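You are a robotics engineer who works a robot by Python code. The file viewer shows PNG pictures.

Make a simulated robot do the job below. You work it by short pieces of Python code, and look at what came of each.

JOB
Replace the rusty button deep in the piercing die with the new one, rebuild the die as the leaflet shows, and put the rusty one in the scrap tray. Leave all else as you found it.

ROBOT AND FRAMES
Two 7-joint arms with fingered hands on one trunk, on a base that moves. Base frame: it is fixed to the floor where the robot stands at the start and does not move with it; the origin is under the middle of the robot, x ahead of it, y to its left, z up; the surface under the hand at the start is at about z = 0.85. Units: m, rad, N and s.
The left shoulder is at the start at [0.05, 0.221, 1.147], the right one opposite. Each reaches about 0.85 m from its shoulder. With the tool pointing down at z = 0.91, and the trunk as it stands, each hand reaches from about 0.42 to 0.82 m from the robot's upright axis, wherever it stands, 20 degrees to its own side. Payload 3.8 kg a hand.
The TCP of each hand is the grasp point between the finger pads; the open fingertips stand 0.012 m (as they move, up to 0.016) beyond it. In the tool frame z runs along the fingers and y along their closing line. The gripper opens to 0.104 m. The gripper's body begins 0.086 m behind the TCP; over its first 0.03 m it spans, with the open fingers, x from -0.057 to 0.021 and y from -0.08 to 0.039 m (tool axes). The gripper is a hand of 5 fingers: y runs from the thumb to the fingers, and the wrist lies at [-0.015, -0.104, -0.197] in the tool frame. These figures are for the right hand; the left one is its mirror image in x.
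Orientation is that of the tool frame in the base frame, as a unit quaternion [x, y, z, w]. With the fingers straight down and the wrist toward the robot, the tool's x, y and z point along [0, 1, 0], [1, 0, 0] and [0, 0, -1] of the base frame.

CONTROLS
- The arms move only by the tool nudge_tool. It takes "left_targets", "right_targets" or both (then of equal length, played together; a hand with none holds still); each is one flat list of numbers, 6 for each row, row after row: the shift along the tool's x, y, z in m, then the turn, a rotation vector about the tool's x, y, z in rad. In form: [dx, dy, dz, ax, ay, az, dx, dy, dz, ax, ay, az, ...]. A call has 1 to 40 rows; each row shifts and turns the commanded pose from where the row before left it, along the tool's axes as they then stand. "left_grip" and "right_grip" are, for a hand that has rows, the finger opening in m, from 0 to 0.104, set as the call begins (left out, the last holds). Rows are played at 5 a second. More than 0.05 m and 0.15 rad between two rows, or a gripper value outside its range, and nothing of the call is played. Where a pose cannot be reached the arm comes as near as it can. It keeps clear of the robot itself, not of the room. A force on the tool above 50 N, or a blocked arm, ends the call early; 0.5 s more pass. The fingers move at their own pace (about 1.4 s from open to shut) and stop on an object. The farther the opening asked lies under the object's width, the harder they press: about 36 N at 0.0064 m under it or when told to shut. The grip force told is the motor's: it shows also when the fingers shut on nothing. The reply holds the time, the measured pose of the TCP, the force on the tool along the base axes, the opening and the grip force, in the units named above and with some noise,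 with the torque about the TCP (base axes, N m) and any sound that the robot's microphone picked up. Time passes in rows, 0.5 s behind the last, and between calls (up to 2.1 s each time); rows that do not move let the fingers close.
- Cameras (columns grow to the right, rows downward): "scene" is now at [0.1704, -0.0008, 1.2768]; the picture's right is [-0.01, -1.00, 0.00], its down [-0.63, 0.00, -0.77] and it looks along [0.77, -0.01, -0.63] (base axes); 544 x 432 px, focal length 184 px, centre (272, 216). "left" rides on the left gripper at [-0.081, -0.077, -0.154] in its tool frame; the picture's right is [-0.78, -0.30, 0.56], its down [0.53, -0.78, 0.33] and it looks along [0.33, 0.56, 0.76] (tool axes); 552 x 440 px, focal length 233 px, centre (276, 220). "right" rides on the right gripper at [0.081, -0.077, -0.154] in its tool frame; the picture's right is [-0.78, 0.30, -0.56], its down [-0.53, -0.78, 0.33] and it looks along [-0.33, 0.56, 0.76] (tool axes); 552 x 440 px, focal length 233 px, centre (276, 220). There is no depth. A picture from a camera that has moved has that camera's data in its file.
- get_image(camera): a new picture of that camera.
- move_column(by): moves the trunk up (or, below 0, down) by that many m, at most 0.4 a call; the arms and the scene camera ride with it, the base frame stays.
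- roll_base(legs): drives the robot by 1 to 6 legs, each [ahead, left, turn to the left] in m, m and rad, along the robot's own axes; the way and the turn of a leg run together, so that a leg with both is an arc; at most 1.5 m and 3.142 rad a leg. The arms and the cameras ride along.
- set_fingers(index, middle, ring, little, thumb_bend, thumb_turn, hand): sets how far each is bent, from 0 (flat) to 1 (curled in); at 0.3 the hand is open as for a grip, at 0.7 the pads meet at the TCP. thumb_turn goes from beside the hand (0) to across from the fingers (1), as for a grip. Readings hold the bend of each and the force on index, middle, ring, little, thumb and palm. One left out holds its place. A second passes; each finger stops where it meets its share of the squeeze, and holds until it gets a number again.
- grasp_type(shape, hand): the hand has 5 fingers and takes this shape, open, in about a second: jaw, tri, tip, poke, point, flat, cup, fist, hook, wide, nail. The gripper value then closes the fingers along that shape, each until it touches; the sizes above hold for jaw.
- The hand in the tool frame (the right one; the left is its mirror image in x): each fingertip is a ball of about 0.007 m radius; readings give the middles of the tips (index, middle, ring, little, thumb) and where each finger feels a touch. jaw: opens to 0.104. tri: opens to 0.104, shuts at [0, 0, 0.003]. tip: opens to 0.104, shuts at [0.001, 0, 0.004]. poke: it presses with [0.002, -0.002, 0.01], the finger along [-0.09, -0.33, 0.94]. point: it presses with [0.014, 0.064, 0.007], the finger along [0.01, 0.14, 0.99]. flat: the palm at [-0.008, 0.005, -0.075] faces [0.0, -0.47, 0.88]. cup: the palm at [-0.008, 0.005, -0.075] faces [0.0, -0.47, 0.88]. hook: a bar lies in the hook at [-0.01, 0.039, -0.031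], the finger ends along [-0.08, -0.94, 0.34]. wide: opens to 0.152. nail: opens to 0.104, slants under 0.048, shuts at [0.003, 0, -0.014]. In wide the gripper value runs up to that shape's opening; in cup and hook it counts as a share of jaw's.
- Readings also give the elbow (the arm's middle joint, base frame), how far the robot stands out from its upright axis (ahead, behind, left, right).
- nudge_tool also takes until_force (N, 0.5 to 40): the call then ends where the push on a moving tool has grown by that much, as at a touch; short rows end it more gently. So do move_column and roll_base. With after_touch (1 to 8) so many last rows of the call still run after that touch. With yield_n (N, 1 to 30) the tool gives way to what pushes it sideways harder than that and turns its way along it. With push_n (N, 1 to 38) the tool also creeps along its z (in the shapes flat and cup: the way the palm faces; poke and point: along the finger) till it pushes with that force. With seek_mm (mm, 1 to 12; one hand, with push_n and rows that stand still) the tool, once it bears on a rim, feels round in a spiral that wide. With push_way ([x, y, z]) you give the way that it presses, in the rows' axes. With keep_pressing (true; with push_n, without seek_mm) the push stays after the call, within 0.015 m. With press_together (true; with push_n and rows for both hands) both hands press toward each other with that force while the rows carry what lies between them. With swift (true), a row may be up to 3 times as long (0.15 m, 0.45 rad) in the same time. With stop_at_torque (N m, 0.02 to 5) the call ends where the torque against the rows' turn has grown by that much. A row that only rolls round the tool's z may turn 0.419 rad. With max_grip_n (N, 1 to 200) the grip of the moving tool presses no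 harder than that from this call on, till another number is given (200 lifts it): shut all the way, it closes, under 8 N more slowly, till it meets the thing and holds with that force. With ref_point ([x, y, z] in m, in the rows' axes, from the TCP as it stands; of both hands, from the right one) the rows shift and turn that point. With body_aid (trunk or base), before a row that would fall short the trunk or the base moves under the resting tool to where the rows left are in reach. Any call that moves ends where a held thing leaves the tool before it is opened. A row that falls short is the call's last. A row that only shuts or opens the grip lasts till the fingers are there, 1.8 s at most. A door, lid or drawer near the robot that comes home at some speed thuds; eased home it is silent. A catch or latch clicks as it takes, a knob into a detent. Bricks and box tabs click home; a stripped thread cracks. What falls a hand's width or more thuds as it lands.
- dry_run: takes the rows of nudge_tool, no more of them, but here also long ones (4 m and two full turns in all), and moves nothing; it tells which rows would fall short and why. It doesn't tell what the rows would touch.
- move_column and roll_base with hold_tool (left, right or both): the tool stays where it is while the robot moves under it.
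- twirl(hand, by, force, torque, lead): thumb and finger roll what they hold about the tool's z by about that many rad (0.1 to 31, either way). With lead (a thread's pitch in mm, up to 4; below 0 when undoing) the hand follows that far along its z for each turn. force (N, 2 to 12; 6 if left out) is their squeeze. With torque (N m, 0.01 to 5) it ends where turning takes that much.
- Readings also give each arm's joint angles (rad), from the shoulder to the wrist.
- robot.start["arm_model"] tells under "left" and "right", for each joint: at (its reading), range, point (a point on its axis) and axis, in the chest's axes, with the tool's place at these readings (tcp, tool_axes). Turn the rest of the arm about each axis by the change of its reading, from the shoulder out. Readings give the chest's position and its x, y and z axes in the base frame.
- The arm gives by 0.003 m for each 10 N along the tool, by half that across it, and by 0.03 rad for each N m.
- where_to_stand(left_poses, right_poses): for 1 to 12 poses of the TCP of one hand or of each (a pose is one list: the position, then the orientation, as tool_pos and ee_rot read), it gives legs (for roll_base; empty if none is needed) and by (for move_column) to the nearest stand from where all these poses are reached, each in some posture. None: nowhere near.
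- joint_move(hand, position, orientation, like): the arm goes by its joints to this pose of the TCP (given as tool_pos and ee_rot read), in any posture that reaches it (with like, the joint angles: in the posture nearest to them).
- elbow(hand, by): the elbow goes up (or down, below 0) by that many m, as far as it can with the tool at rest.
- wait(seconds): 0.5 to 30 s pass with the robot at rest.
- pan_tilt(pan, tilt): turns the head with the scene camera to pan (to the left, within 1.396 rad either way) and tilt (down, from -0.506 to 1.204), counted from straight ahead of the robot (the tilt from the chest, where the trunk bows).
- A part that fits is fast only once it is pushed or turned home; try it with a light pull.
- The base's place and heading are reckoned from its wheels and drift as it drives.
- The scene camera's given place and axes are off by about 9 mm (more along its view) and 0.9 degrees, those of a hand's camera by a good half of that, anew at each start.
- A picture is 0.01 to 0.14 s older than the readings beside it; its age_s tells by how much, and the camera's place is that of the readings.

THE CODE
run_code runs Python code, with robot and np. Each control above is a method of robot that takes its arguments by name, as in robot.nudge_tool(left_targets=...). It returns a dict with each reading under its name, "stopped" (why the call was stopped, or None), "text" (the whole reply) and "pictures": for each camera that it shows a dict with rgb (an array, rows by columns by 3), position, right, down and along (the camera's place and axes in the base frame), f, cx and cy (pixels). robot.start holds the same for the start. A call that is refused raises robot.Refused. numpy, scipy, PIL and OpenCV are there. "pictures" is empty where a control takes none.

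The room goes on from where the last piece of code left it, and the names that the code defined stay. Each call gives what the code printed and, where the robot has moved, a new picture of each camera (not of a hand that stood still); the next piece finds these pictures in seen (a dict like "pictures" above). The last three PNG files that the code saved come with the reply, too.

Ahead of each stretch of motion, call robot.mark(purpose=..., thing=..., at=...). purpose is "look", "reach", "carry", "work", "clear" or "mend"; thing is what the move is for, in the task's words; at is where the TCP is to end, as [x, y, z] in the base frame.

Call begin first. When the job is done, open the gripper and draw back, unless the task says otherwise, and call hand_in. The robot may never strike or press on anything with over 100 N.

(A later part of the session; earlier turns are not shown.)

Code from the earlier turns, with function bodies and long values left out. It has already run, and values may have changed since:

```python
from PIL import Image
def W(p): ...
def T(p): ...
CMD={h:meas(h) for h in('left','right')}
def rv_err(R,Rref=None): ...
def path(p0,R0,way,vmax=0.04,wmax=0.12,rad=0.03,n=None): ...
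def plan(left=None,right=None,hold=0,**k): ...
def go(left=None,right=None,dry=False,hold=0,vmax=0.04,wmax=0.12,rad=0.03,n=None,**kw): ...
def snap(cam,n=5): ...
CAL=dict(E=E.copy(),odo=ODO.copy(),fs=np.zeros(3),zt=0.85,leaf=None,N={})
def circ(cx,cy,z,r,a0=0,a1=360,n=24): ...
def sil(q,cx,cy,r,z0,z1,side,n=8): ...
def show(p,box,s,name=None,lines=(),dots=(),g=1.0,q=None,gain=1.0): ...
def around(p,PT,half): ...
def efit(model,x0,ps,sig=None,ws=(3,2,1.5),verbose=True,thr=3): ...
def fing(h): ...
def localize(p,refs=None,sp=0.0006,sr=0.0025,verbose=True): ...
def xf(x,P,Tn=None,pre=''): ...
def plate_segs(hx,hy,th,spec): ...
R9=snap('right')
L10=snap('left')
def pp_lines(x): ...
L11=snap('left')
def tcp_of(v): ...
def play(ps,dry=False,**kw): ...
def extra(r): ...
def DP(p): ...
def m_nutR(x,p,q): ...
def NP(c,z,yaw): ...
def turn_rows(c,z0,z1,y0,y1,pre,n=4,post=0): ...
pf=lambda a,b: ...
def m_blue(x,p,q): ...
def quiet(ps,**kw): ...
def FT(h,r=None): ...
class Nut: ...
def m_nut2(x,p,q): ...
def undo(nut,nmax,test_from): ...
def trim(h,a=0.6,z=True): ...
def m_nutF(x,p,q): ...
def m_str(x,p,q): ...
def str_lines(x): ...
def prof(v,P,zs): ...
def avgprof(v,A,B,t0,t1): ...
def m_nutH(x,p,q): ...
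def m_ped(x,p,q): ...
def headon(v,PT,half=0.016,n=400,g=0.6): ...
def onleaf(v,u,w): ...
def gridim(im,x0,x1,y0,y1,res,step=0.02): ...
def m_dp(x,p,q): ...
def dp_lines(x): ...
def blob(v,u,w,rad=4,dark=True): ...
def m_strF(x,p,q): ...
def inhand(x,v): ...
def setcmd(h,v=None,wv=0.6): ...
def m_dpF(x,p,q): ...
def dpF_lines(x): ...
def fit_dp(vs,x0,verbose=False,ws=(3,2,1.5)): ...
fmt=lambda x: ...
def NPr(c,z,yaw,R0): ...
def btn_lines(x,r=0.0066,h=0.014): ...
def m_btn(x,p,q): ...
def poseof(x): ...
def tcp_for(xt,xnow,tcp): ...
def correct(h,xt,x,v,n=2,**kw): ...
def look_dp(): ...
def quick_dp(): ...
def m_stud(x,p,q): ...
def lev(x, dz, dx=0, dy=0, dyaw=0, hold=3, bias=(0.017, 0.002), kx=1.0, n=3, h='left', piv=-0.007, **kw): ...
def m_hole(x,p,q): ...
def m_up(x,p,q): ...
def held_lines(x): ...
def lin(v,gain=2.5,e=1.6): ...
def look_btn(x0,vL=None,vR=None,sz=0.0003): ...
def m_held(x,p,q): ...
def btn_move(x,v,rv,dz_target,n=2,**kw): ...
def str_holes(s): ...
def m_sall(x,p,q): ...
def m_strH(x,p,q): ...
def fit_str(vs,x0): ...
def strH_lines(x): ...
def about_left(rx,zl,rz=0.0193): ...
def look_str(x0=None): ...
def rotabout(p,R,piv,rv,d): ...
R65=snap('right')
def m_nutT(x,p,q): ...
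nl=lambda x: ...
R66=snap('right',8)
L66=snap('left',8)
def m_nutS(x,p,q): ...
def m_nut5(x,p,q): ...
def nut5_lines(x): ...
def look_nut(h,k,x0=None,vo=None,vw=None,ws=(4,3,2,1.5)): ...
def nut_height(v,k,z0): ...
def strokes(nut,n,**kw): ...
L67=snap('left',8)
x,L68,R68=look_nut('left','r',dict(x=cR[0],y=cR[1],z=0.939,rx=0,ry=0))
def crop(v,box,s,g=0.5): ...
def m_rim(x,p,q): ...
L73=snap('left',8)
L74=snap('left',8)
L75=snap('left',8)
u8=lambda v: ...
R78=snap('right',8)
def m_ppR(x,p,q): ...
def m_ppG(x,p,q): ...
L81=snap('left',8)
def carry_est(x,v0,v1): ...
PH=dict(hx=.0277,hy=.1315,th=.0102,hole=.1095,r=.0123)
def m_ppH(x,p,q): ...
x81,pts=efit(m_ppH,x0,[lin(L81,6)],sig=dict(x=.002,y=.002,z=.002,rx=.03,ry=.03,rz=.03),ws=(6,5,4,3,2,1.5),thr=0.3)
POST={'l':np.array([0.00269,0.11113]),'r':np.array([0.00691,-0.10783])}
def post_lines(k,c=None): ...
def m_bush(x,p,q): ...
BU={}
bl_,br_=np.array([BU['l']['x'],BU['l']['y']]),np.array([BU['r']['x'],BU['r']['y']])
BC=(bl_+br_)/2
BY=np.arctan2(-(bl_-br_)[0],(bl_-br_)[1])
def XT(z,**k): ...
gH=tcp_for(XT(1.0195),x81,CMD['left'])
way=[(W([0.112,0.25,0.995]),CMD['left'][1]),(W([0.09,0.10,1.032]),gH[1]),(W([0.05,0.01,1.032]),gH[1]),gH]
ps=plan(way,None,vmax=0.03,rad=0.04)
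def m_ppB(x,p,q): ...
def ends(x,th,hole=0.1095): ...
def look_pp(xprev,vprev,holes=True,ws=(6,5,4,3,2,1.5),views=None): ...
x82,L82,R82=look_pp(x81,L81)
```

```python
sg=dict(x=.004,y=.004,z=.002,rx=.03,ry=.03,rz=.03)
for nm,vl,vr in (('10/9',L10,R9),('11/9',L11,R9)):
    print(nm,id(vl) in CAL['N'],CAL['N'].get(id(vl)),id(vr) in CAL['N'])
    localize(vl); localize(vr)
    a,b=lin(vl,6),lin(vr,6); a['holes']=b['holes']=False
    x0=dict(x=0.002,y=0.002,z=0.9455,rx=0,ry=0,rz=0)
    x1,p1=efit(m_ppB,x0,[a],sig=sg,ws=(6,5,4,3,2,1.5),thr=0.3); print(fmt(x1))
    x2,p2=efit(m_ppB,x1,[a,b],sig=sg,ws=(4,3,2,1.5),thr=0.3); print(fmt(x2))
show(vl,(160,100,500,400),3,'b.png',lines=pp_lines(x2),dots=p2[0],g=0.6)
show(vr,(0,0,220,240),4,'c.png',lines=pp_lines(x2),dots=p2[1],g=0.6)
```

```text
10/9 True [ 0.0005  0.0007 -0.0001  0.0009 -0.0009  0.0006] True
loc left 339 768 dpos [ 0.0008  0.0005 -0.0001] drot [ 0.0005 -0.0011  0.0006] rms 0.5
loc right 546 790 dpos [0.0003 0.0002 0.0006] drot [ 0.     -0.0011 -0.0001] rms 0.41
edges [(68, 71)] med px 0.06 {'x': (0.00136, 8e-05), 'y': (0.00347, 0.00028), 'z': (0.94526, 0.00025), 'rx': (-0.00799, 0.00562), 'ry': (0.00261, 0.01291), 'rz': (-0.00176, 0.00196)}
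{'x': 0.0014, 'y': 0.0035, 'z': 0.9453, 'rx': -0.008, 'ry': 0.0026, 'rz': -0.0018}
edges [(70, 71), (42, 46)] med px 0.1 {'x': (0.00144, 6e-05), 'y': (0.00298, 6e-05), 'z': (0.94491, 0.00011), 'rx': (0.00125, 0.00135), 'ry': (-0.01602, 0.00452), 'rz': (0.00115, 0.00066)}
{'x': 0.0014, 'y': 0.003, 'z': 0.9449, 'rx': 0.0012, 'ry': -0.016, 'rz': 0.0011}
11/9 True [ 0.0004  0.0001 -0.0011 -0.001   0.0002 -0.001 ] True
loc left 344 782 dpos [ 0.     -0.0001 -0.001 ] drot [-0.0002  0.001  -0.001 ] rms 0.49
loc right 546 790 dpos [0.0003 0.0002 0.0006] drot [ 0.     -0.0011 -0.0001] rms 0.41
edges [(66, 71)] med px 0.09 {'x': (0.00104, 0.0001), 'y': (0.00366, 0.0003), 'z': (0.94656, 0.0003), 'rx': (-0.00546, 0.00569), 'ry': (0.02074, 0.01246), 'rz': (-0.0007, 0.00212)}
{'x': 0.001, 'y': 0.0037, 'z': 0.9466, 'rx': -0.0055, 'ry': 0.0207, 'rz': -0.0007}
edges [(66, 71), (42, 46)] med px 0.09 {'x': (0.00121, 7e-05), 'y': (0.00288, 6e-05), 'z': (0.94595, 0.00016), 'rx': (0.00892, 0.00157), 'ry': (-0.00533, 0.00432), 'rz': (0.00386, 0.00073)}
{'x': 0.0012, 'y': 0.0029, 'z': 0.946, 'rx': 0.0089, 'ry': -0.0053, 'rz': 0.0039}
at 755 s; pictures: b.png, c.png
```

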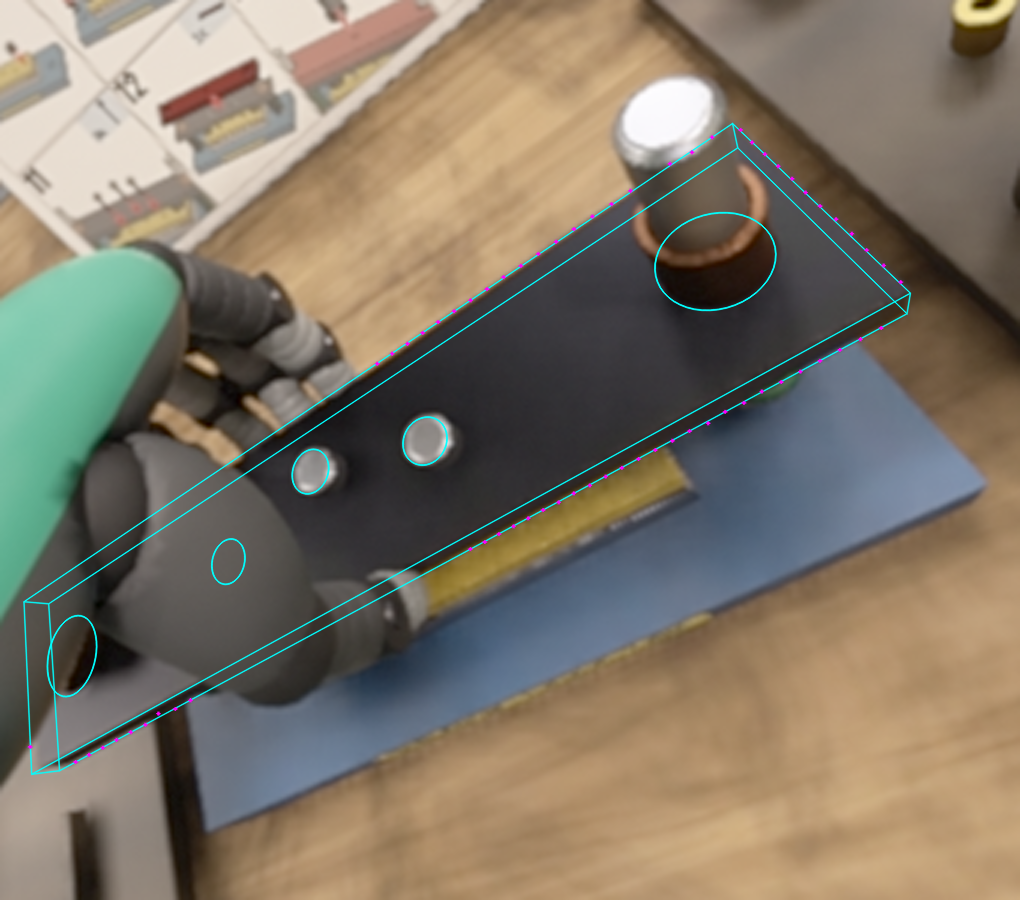

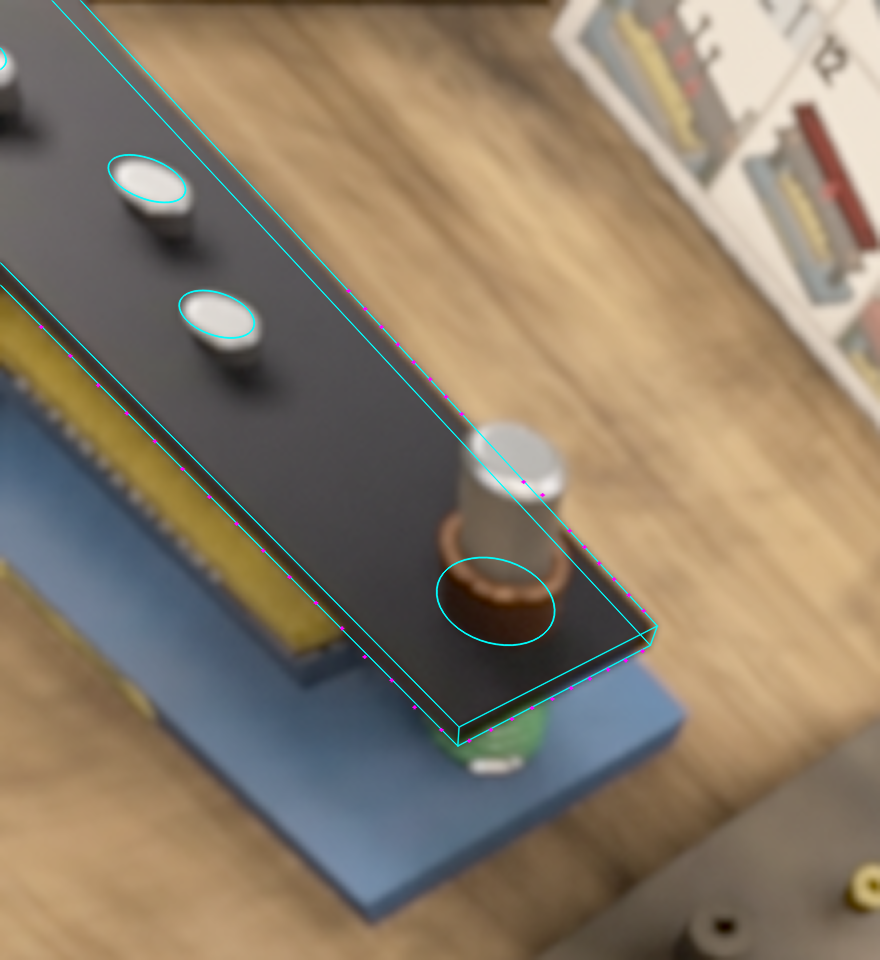

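```python
def m_bush2(x,p,q):
    o=T(q['position']); a=np.degrees(np.arctan2(o[1]-x['y'],o[0]-x['x']))
    return [sil(q,x['x']+x['dx'],x['y']+x['dy'],x['rp'],0.982,0.994,s,8) for s in(-1,1)]+[circ(x['x'],x['y'],x['z'],x['r'],a-110,a+110,22)]
xb0,pts=efit(m_bush2,dict(x=0.0015,y=-0.1068,z=0.9645,r=0.0118,rp=0.0088,dx=0,dy=0),[lin(v,2.5) for v in (L10,R9)],sig=dict(x=.002,y=.002,z=.0005,r=.0002,rp=.0002,dx=.0003,dy=.0003),ws=(3,2,1.5),thr=0.6)
a,b=lin(L10,6),lin(R9,6); a['holes']=b['holes']=False
x0=dict(x=0.002,y=0.002,z=0.9455,rx=0,ry=0,rz=0)
for vs in ([a],[a,b]):
    x1,p1=efit(m_ppB,x0,vs,sig=sg,ws=(6,5,4,3,2,1.5),thr=0.3,verbose=False)
    P=xf(x1,np.array([[0,-0.1095,-0.0102],[0,0.1095,-0.0102]])); print(fmt(x1),'R hole-bush mm',((P[0,:2]-[xb0['x'],xb0['y']])*1000).round(2),P[:,2])
Image.fromarray(np.hstack([show(v,around(v,[xb0['x'],xb0['y'],0.968],50),5,g=0.7,lines=post_lines('r',[xb0['x'],xb0['y']]),dots=d) for v,d in zip((L10,R9),pts)])).save('a.png')
```

```text
edges [(34, 38), (31, 38)] med px 0.13 {'x': (0.00237, 9e-05), 'y': (-0.10678, 6e-05), 'z': (0.96448, 0.00018), 'r': (0.01184, 5e-05), 'rp': (0.00895, 4e-05), 'dx': (-0.00048, 0.00012), 'dy': (0.0001, 7e-05)}
{'x': 0.0014, 'y': 0.0035, 'z': 0.9453, 'rx': -0.008, 'ry': 0.0026, 'rz': -0.0018} R hole-bush mm [-1.23  0.68] [0.9359 0.9342]
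{'x': 0.0013, 'y': 0.003, 'z': 0.9455, 'rx': 0.0064, 'ry': -0.0114, 'rz': 0.0027} R hole-bush mm [-0.67  0.31] [0.9346 0.936 ]
at 755 s; pictures: a.png
```

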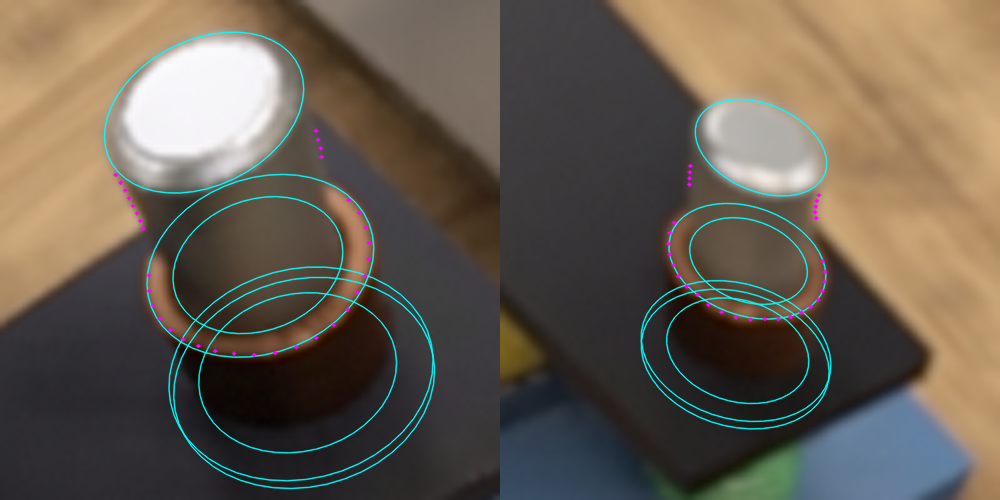

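```python
xe=dict(x=0.0072,y=0.0012,z=1.0166,rx=0.02,ry=-0.010,rz=0.043)
CMD['left']=tcp_of(L82)
g1=tcp_for(XT(1.0145),xe,CMD['left']); g2=tcp_for(XT(0.982),xe,CMD['left'])
ps=path(*CMD['left'],[g1],n=3)+path(*g1,[g2],n=7)
r=play({'left':ps},until_force=4); fing('left')
x83,L83,R83=look_pp(x82,L82,holes=False)
```

```text
t 757.7 stopped: None {}
left T [0.0021 0.0024 0.9823] rot [-0.0051  0.0111 -0.0342] | meas-cmd [-0.0018  0.0008  0.0009] [ 0.0035 -0.0048  0.0086]
   F [ -0.2037   0.2975 -12.5   ] M [-0.0241  0.0205  0.    ] w 0.04 gf 36.2 jaw ff [18.4, 11.9, 5.5, 0.0, 35.7, 0.1] q [1.955, 0.517, -1.731, 1.922, 1.126, -1.344, 1.454] elb [-0.191   0.3376  1.2119]
tips [[-0.0058, 0.0328, 0.0044], [0.0105, 0.0327, 0.0038], [0.028, 0.0337, 0.0], [0.0415, 0.0281, -0.012], [0.0, -0.0308, 0.003]] touch [[-0.0059, 0.0285, 0.0038], [0.0104, 0.0295, 0.0048], [0.0269, 0.0281, 0.0012], None, [-0.0001, -0.027, 0.0031]] bend [0.5, 0.5, 0.51, 0.56, 0.55, 1.0]
loc left 310 903 dpos [ 0.0009 -0.0007  0.0007] drot [-0.0006  0.0002 -0.001 ] rms 0.46
loc right 394 824 dpos [ 0.0003  0.0003 -0.0011] drot [-0.001   0.0013  0.0016] rms 0.43
left only {'x': 0.004, 'y': 0.0026, 'z': 0.9826, 'rx': -0.0017, 'ry': -0.0025, 'rz': -0.0112} L off [2.71 0.73] z 0.9722 R off [-4.44  0.97] z 0.9726
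edges [(70, 71), (40, 46)] med px 0.09 {'x': (0.00406, 6e-05), 'y': (0.00201, 6e-05), 'z': (0.98223, 0.00011), 'rx': (0.00881, 0.0012), 'ry': (-0.02636, 0.00426), 'rz': (-0.00775, 0.00064)}
both {'x': 0.0041, 'y': 0.002, 'z': 0.9822, 'rx': 0.0088, 'ry': -0.0264, 'rz': -0.0077} L off [2.62 0.23] z 0.973 R off [-3.75  0.47] z 0.9711
inhand (array([0.001 , 0.0009, 0.0004]), array([ 0.0158, -0.0386,  0.0303])) tcp [0.0031 0.0012 0.9818]
at 758 s; pictures: scene, left, b.png, c.png
```

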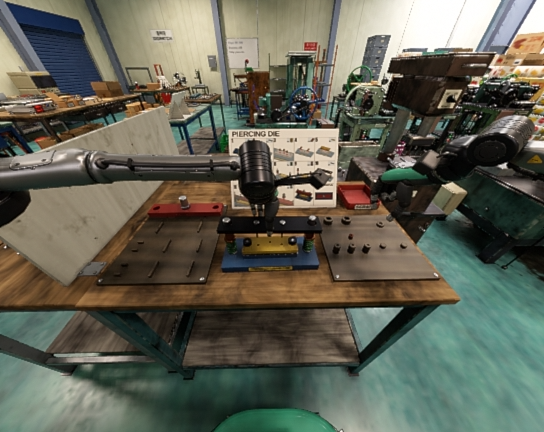

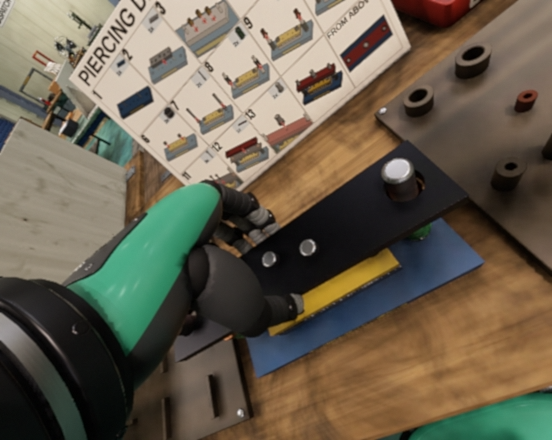

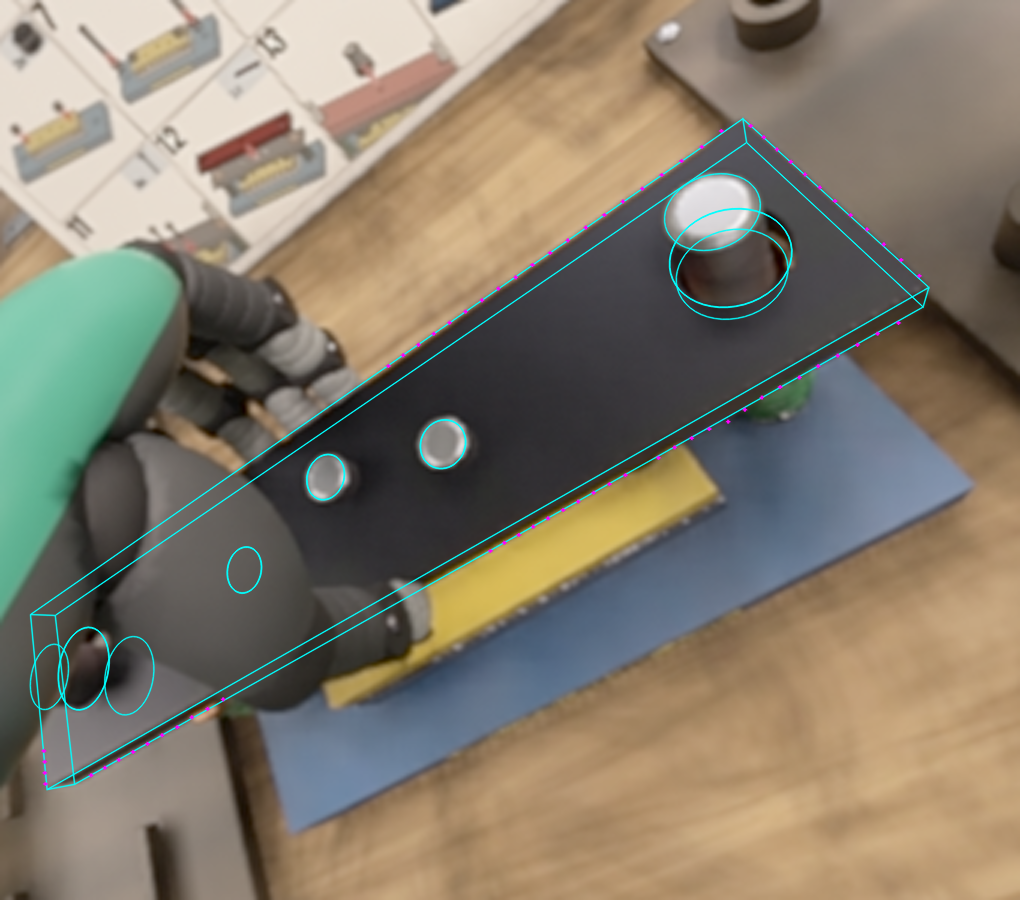

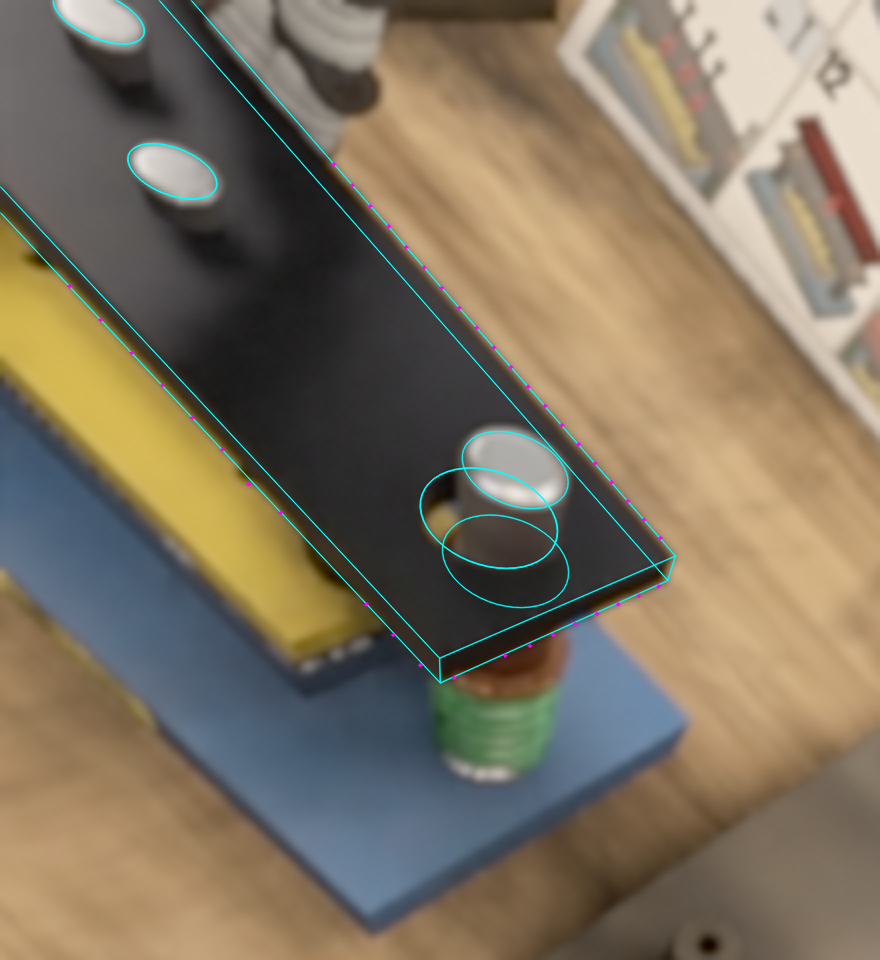

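```python
def debias(x): return dict(x,x=x['x']+0.0003,y=x['y']-0.0001,rx=x['rx']-0.004,ry=x['ry']+0.015,rz=x['rz']-0.001)
xe=debias(x83); print(fmt(xe))
CMD['left']=tcp_of(L83)
g1=tcp_for(XT(0.9790),xe,CMD['left'])
r=play({'left':path(*CMD['left'],[g1],n=4)},until_force=5); fing('left')
x84,L84,R84=look_pp(x83,L83,holes=False)
```

```text
{'x': 0.0044, 'y': 0.0019, 'z': 0.9822, 'rx': 0.0048, 'ry': -0.0114, 'rz': -0.0087}
t 758.9 stopped: None {}
left T [ 0.0017 -0.0005  0.9794] rot [-0.0151  0.026  -0.0154] | meas-cmd [-0.0019 -0.0015  0.0008] [-0.0035  0.0024 -0.0074]
   F [  0.0948   1.0397 -13.6   ] M [-0.0483 -0.0129  0.    ] w 0.04 gf 35.8 jaw ff [18.3, 12.0, 5.7, 0.0, 35.7, 0.0] q [1.944, 0.51, -1.73, 1.908, 1.134, -1.349, 1.47] elb [-0.1893  0.3347  1.208 ]
tips [[-0.0058, 0.0328, 0.0044], [0.0105, 0.0327, 0.0038], [0.028, 0.0337, 0.0], [0.0415, 0.0281, -0.012], [0.0, -0.0308, 0.003]] touch [[-0.0063, 0.0287, 0.0039], [0.0096, 0.0293, 0.0054], [0.0269, 0.0277, 0.0016], None, [0.0004, -0.0269, 0.0038]] bend [0.5, 0.5, 0.51, 0.56, 0.55, 1.0]
loc left 316 861 dpos [0.0003 0.0006 0.0008] drot [ 0.     -0.0009 -0.0004] rms 0.46
loc right 393 824 dpos [ 0.0003  0.0003 -0.0009] drot [-0.0011  0.0015  0.0017] rms 0.43
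left only {'x': 0.0042, 'y': 0.0021, 'z': 0.9792, 'rx': -0.0105, 'ry': 0.0076, 'rz': 0.0105} L off [0.37 0.13] z 0.9678 R off [-2.01  0.37] z 0.9701
edges [(68, 71), (42, 46)] med px 0.05 {'x': (0.00419, 6e-05), 'y': (0.00162, 6e-05), 'z': (0.97889, 0.00011), 'rx': (-0.00207, 0.00117), 'ry': (-0.01278, 0.00402), 'rz': (0.01325, 0.00061)}
both {'x': 0.0042, 'y': 0.0016, 'z': 0.9789, 'rx': -0.0021, 'ry': -0.0128, 'rz': 0.0132} L off [ 0.33 -0.27] z 0.9685 R off [-1.47 -0.03] z 0.9689
inhand (array([0.001 , 0.001 , 0.0004]), array([ 0.0132, -0.0403,  0.028 ])) tcp [0.0032 0.0007 0.9785]
at 759 s; pictures: scene, left, b.png, c.png
```

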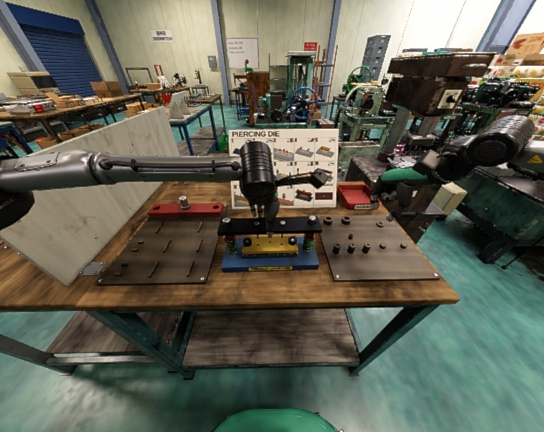

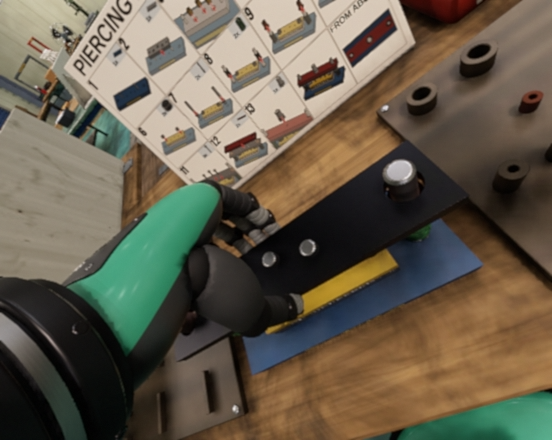

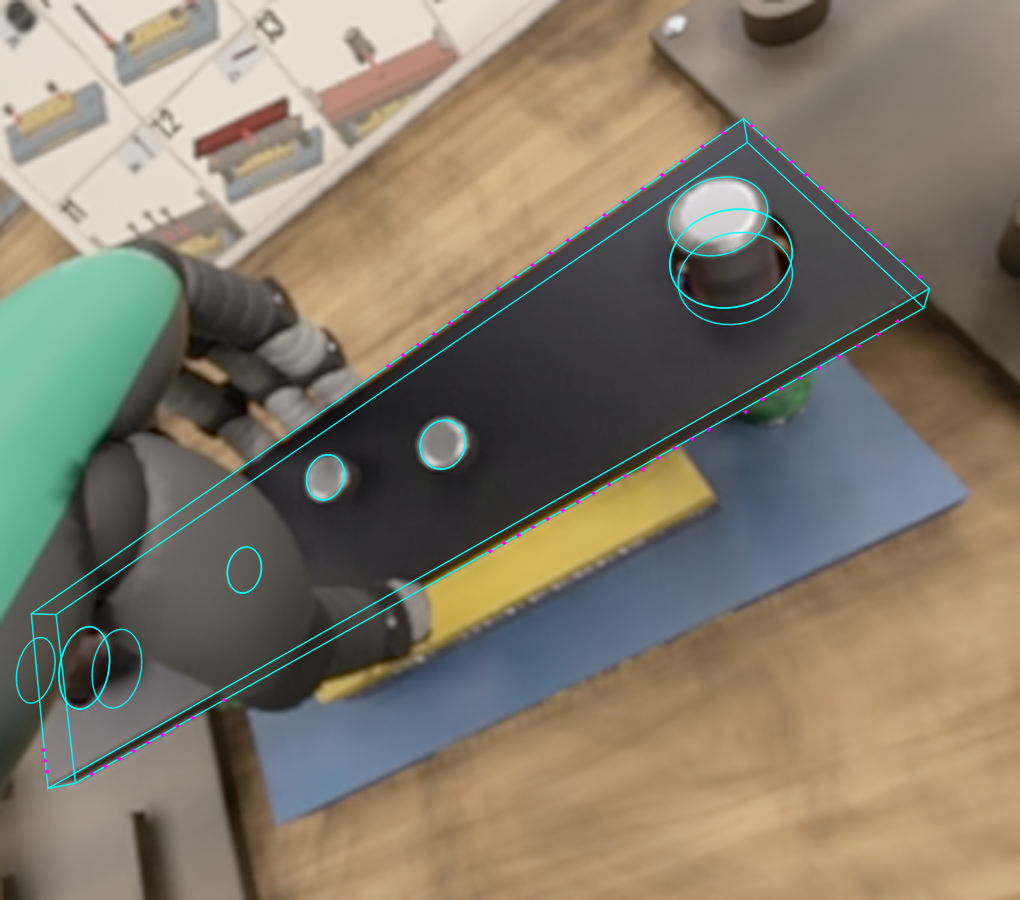

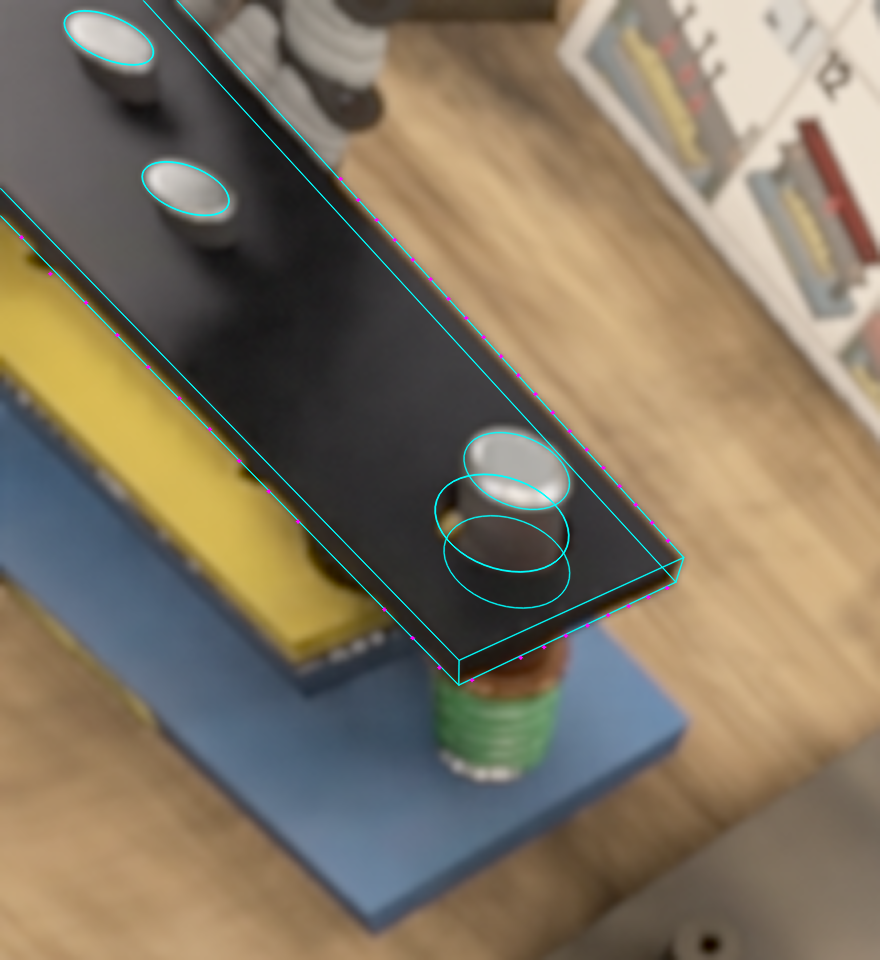

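```python
xe=debias(x84); print(fmt(xe))
CMD['left']=tcp_of(L84)
g1=tcp_for(XT(0.9775,rz=BY-0.002),xe,CMD['left']); g2=tcp_for(XT(0.966,rz=BY-0.002),xe,CMD['left'])
ps=path(*CMD['left'],[g1],n=2)+[g1]+path(*g1,[g2],n=6)
r=play({'left':ps},until_force=4); fing('left')
x85,L85,R85=look_pp(x84,L84,holes=False)
```

```text
{'x': 0.0045, 'y': 0.0015, 'z': 0.9789, 'rx': -0.0061, 'ry': 0.0022, 'rz': 0.0122}
t 760.8 stopped: stopped in row 7 (left hand): the force on the tool changed by as much as was asked; the commanded pose now lies on the row's line, as far along as the tool got {}
left T [0.0026 0.0003 0.9766] rot [-0.0057  0.0227 -0.007 ] | meas-cmd [-0.001  -0.0006  0.    ] [ 0.0037 -0.0026  0.0005]
   F [ -0.1674  -0.1482 -13.3   ] M [ 0.    0.   -0.04] w 0.04 gf 36.2 jaw ff [18.7, 11.9, 4.8, 0.1, 35.3, 0.0] q [1.943, 0.501, -1.733, 1.908, 1.124, -1.36, 1.48] elb [-0.1866  0.3343  1.2094]
tips [[-0.0058, 0.0328, 0.0044], [0.0105, 0.0327, 0.0038], [0.028, 0.0337, 0.0], [0.0415, 0.0281, -0.012], [0.0, -0.0308, 0.003]] touch [[-0.0061, 0.0287, 0.0038], [0.0099, 0.0293, 0.0054], [0.0269, 0.0274, 0.0006], None, [0.0001, -0.0267, 0.0031]] bend [0.5, 0.5, 0.51, 0.56, 0.55, 1.0]
loc left 319 864 dpos [ 0.0008  0.     -0.0007] drot [ 0.0009  0.0007 -0.0004] rms 0.47
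loc right 383 824 dpos [ 0.0003  0.0002 -0.0011] drot [-0.001   0.0015  0.0017] rms 0.42
left only {'x': 0.0047, 'y': 0.0007, 'z': 0.9765, 'rx': 0.0139, 'ry': -0.0231, 'rz': 0.0259} L off [-0.49 -1.1 ] z 0.9678 R off [ 0.52 -0.78] z 0.9648
edges [(69, 71), (41, 46)] med px 0.06 {'x': (0.00468, 6e-05), 'y': (0.00104, 7e-05), 'z': (0.97668, 0.00011), 'rx': (0.00809, 0.00126), 'ry': (-0.00648, 0.00413), 'rz': (0.02435, 0.00062)}
both {'x': 0.0047, 'y': 0.001, 'z': 0.9767, 'rx': 0.0081, 'ry': -0.0065, 'rz': 0.0243} L off [-0.46 -0.78] z 0.9674 R off [ 0.18 -0.49] z 0.9656
inhand (array([0.0009, 0.0005, 0.0007]), array([ 0.0137, -0.0289,  0.0312])) tcp [0.0038 0.0006 0.976 ]
at 761 s; pictures: scene, b.png, c.png
```

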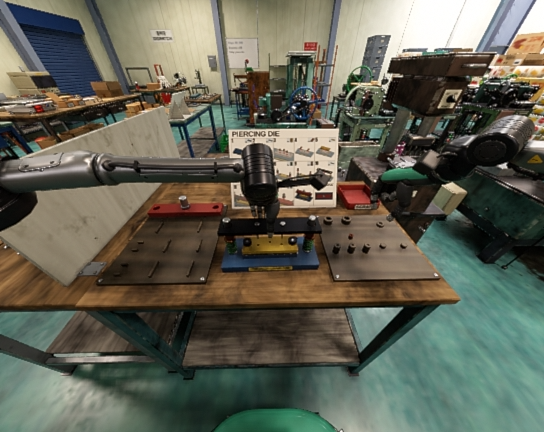

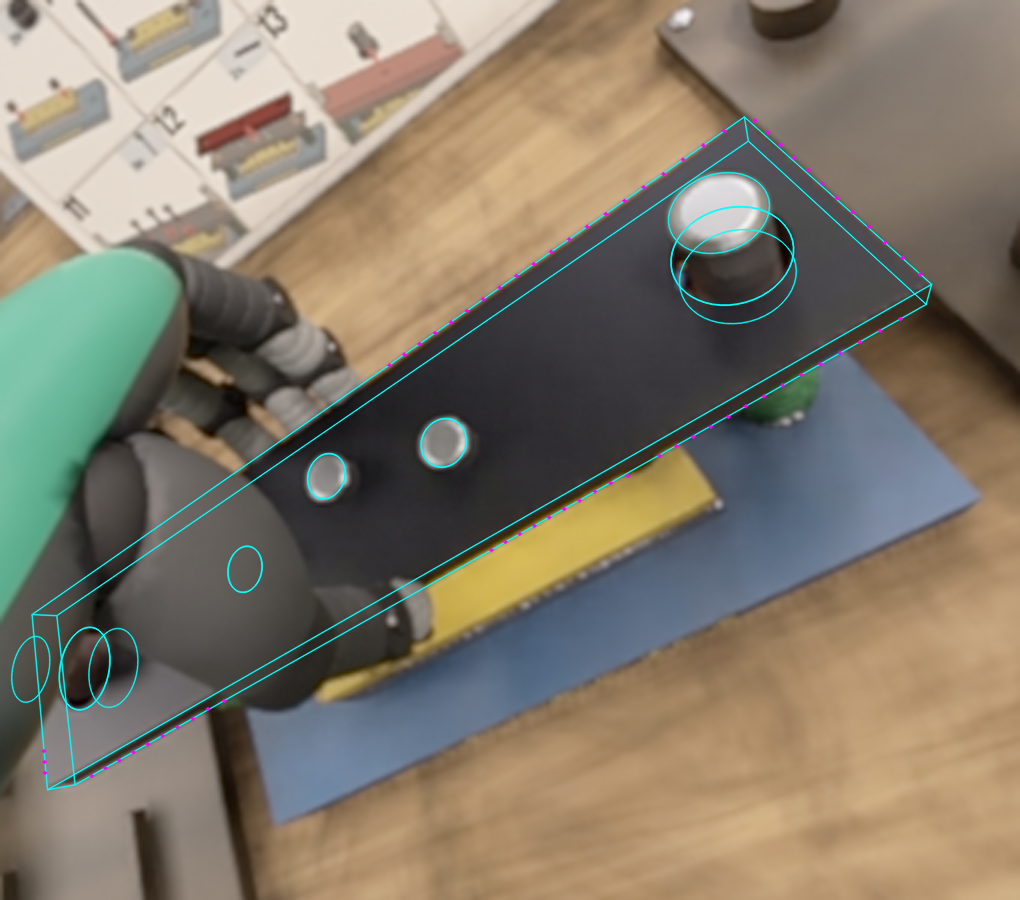

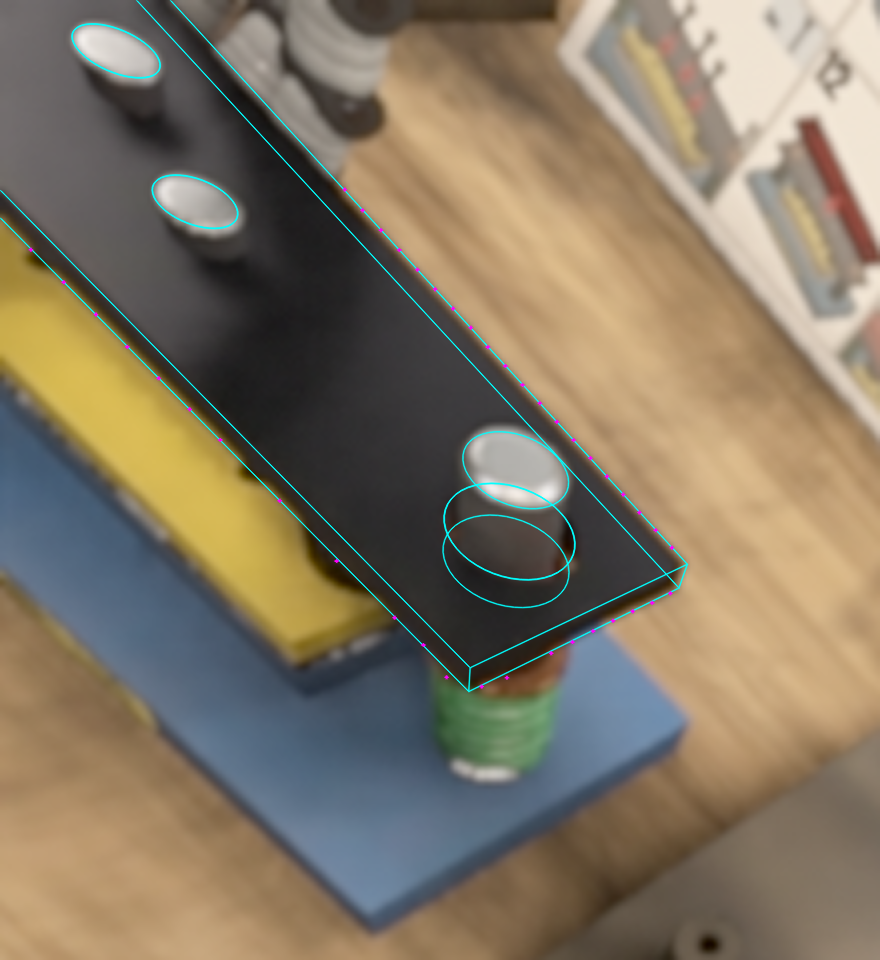

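```python
CMD['left']=tcp_of(L85)
p,R=CMD['left']; piv=p
ps=[rotabout(p,R,piv,[-0.002,0,-0.003],[-0.0004,0.0010,0.0004])]*2+[rotabout(p,R,piv,[-0.002,0,-0.003],[-0.0004,0.0010,-0.0015*i]) for i in range(1,8)]
r=play({'left':ps},until_force=5); fing('left')
x86,L86,R86=look_pp(x85,L85,holes=False)
```

```text
t 762.9 stopped: None {}
left T [ 0.0024 -0.0004  0.9669] rot [-0.0046  0.0211 -0.0081] | meas-cmd [-0.001  -0.002   0.0014] [ 0.0032 -0.0013  0.0016]
   F [ 0.3903  0.1664 -9.1   ] M [ 0.1894 -0.0115 -0.06  ] w 0.04 gf 35.9 jaw ff [18.1, 11.9, 5.3, 1.8, 35.2, 0.1] q [1.925, 0.504, -1.744, 1.913, 1.1, -1.351, 1.492] elb [-0.1894  0.3335  1.2035]
tips [[-0.0058, 0.0328, 0.0044], [0.0105, 0.0327, 0.0038], [0.0273, 0.0317, -0.0006], [0.0415, 0.0281, -0.012], [-0.0014, -0.0306, 0.0033]] touch [[-0.0055, 0.0293, 0.0044], [0.0099, 0.0292, 0.0039], [0.0271, 0.0282, -0.0002], [0.0436, 0.0276, -0.0069], [0.0005, -0.0264, 0.0028]] bend [0.5, 0.5, 0.51, 0.56, 0.55, 1.0]
loc left 361 838 dpos [-0.0006 -0.0007 -0.0013] drot [0.0017 0.0009 0.0013] rms 0.48
loc right 439 825 dpos [ 0.0002  0.0002 -0.0009] drot [-0.001   0.0015  0.0018] rms 0.41
left only {'x': 0.0047, 'y': -0.0031, 'z': 0.9638, 'rx': 0.0375, 'ry': -0.0165, 'rz': 0.009} L off [ 1.26 -4.64] z 0.9577 R off [-1.4  -4.25] z 0.9495
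edges [(64, 71), (39, 46)] med px 0.16 {'x': (0.00498, 7e-05), 'y': (-0.0045, 9e-05), 'z': (0.96275, 0.00013), 'rx': (0.0592, 0.00171), 'ry': (-0.03691, 0.00565), 'rz': (0.01368, 0.00076)}
both {'x': 0.005, 'y': -0.0045, 'z': 0.9628, 'rx': 0.0592, 'ry': -0.0369, 'rz': 0.0137} L off [ 1.19 -5.96] z 0.959 R off [-0.28 -5.33] z 0.9461
inhand (array([ 0.0023, -0.0054, -0.0041]), array([ 0.0668, -0.058 ,  0.0212])) tcp [0.0028 0.0009 0.9669]
at 763 s; pictures: scene, left, b.png, c.png
```

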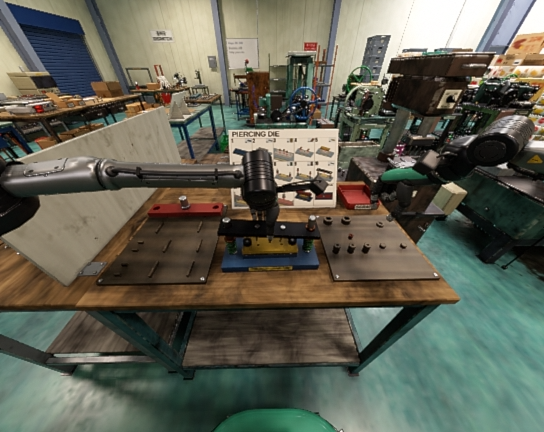

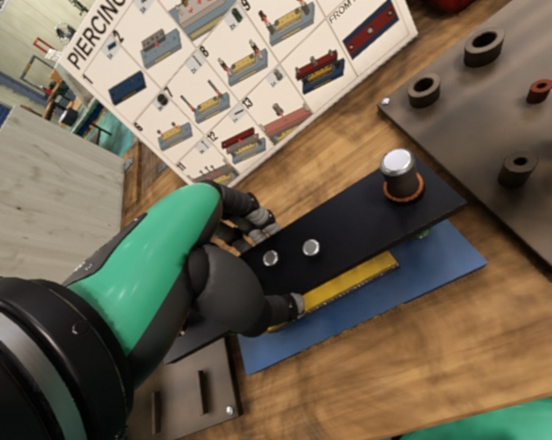

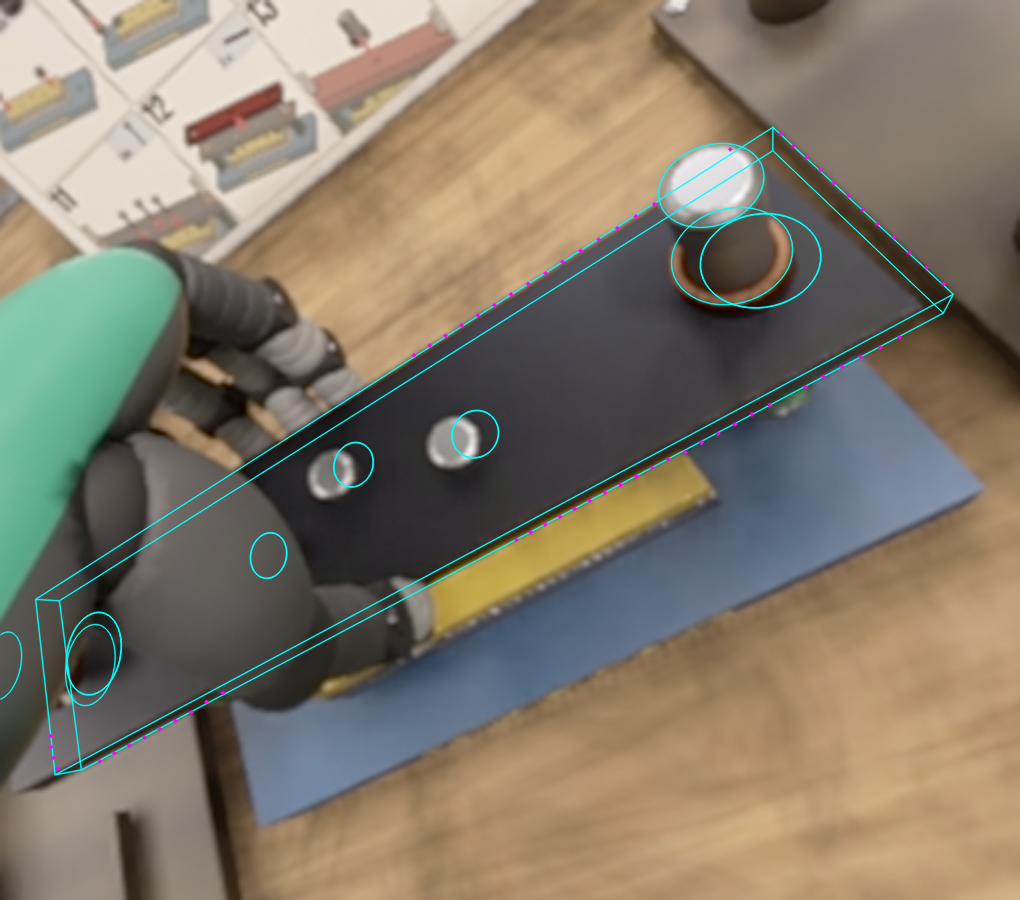

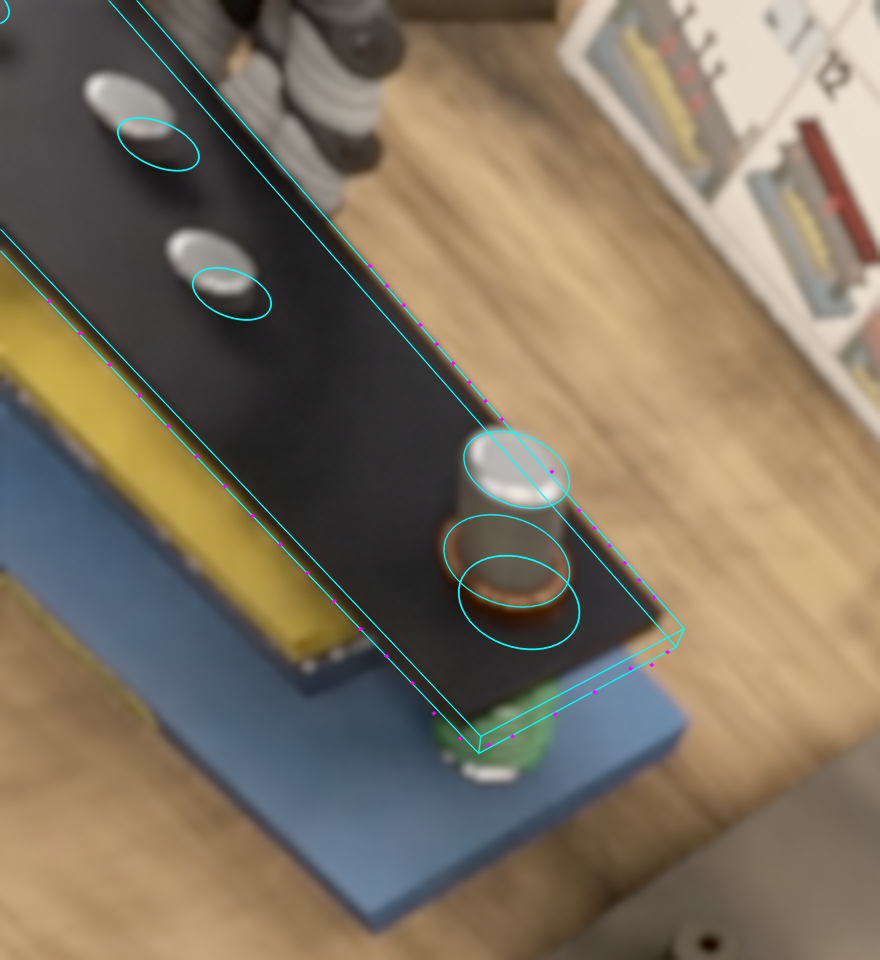

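```python
xg=dict(x=0.005,y=0.0015,z=0.9672,rx=0.075,ry=-0.01,rz=0.015)
x86,_,_=look_pp(xg,L86,holes=False,views=(L86,R86),ws=(5,4,3,2,1.5))
S86=snap('scene',8); show(S86,(205,195,335,275),8,'a.png',g=0.6)
```

```text
left only {'x': 0.0037, 'y': 0.0019, 'z': 0.9677, 'rx': 0.0891, 'ry': 0.0161, 'rz': 0.0245} L off [-1.62  0.45] z 0.9673 R off [-1.11  1.6 ] z 0.9478
edges [(65, 71), (44, 46)] med px 0.06 {'x': (0.00377, 6e-05), 'y': (0.00114, 7e-05), 'z': (0.96735, 0.00012), 'rx': (0.10029, 0.00143), 'ry': (-0.0015, 0.00436), 'rz': (0.02695, 0.00064)}
both {'x': 0.0038, 'y': 0.0011, 'z': 0.9673, 'rx': 0.1003, 'ry': -0.0015, 'rz': 0.027} L off [-1.73 -0.29] z 0.9682 R off [-0.52  1.11] z 0.9462
inhand (array([0.001 , 0.0002, 0.0005]), array([ 0.1076, -0.0225,  0.035 ])) tcp [0.0028 0.0009 0.9669]
at 763 s; pictures: b.png, c.png, a.png
```

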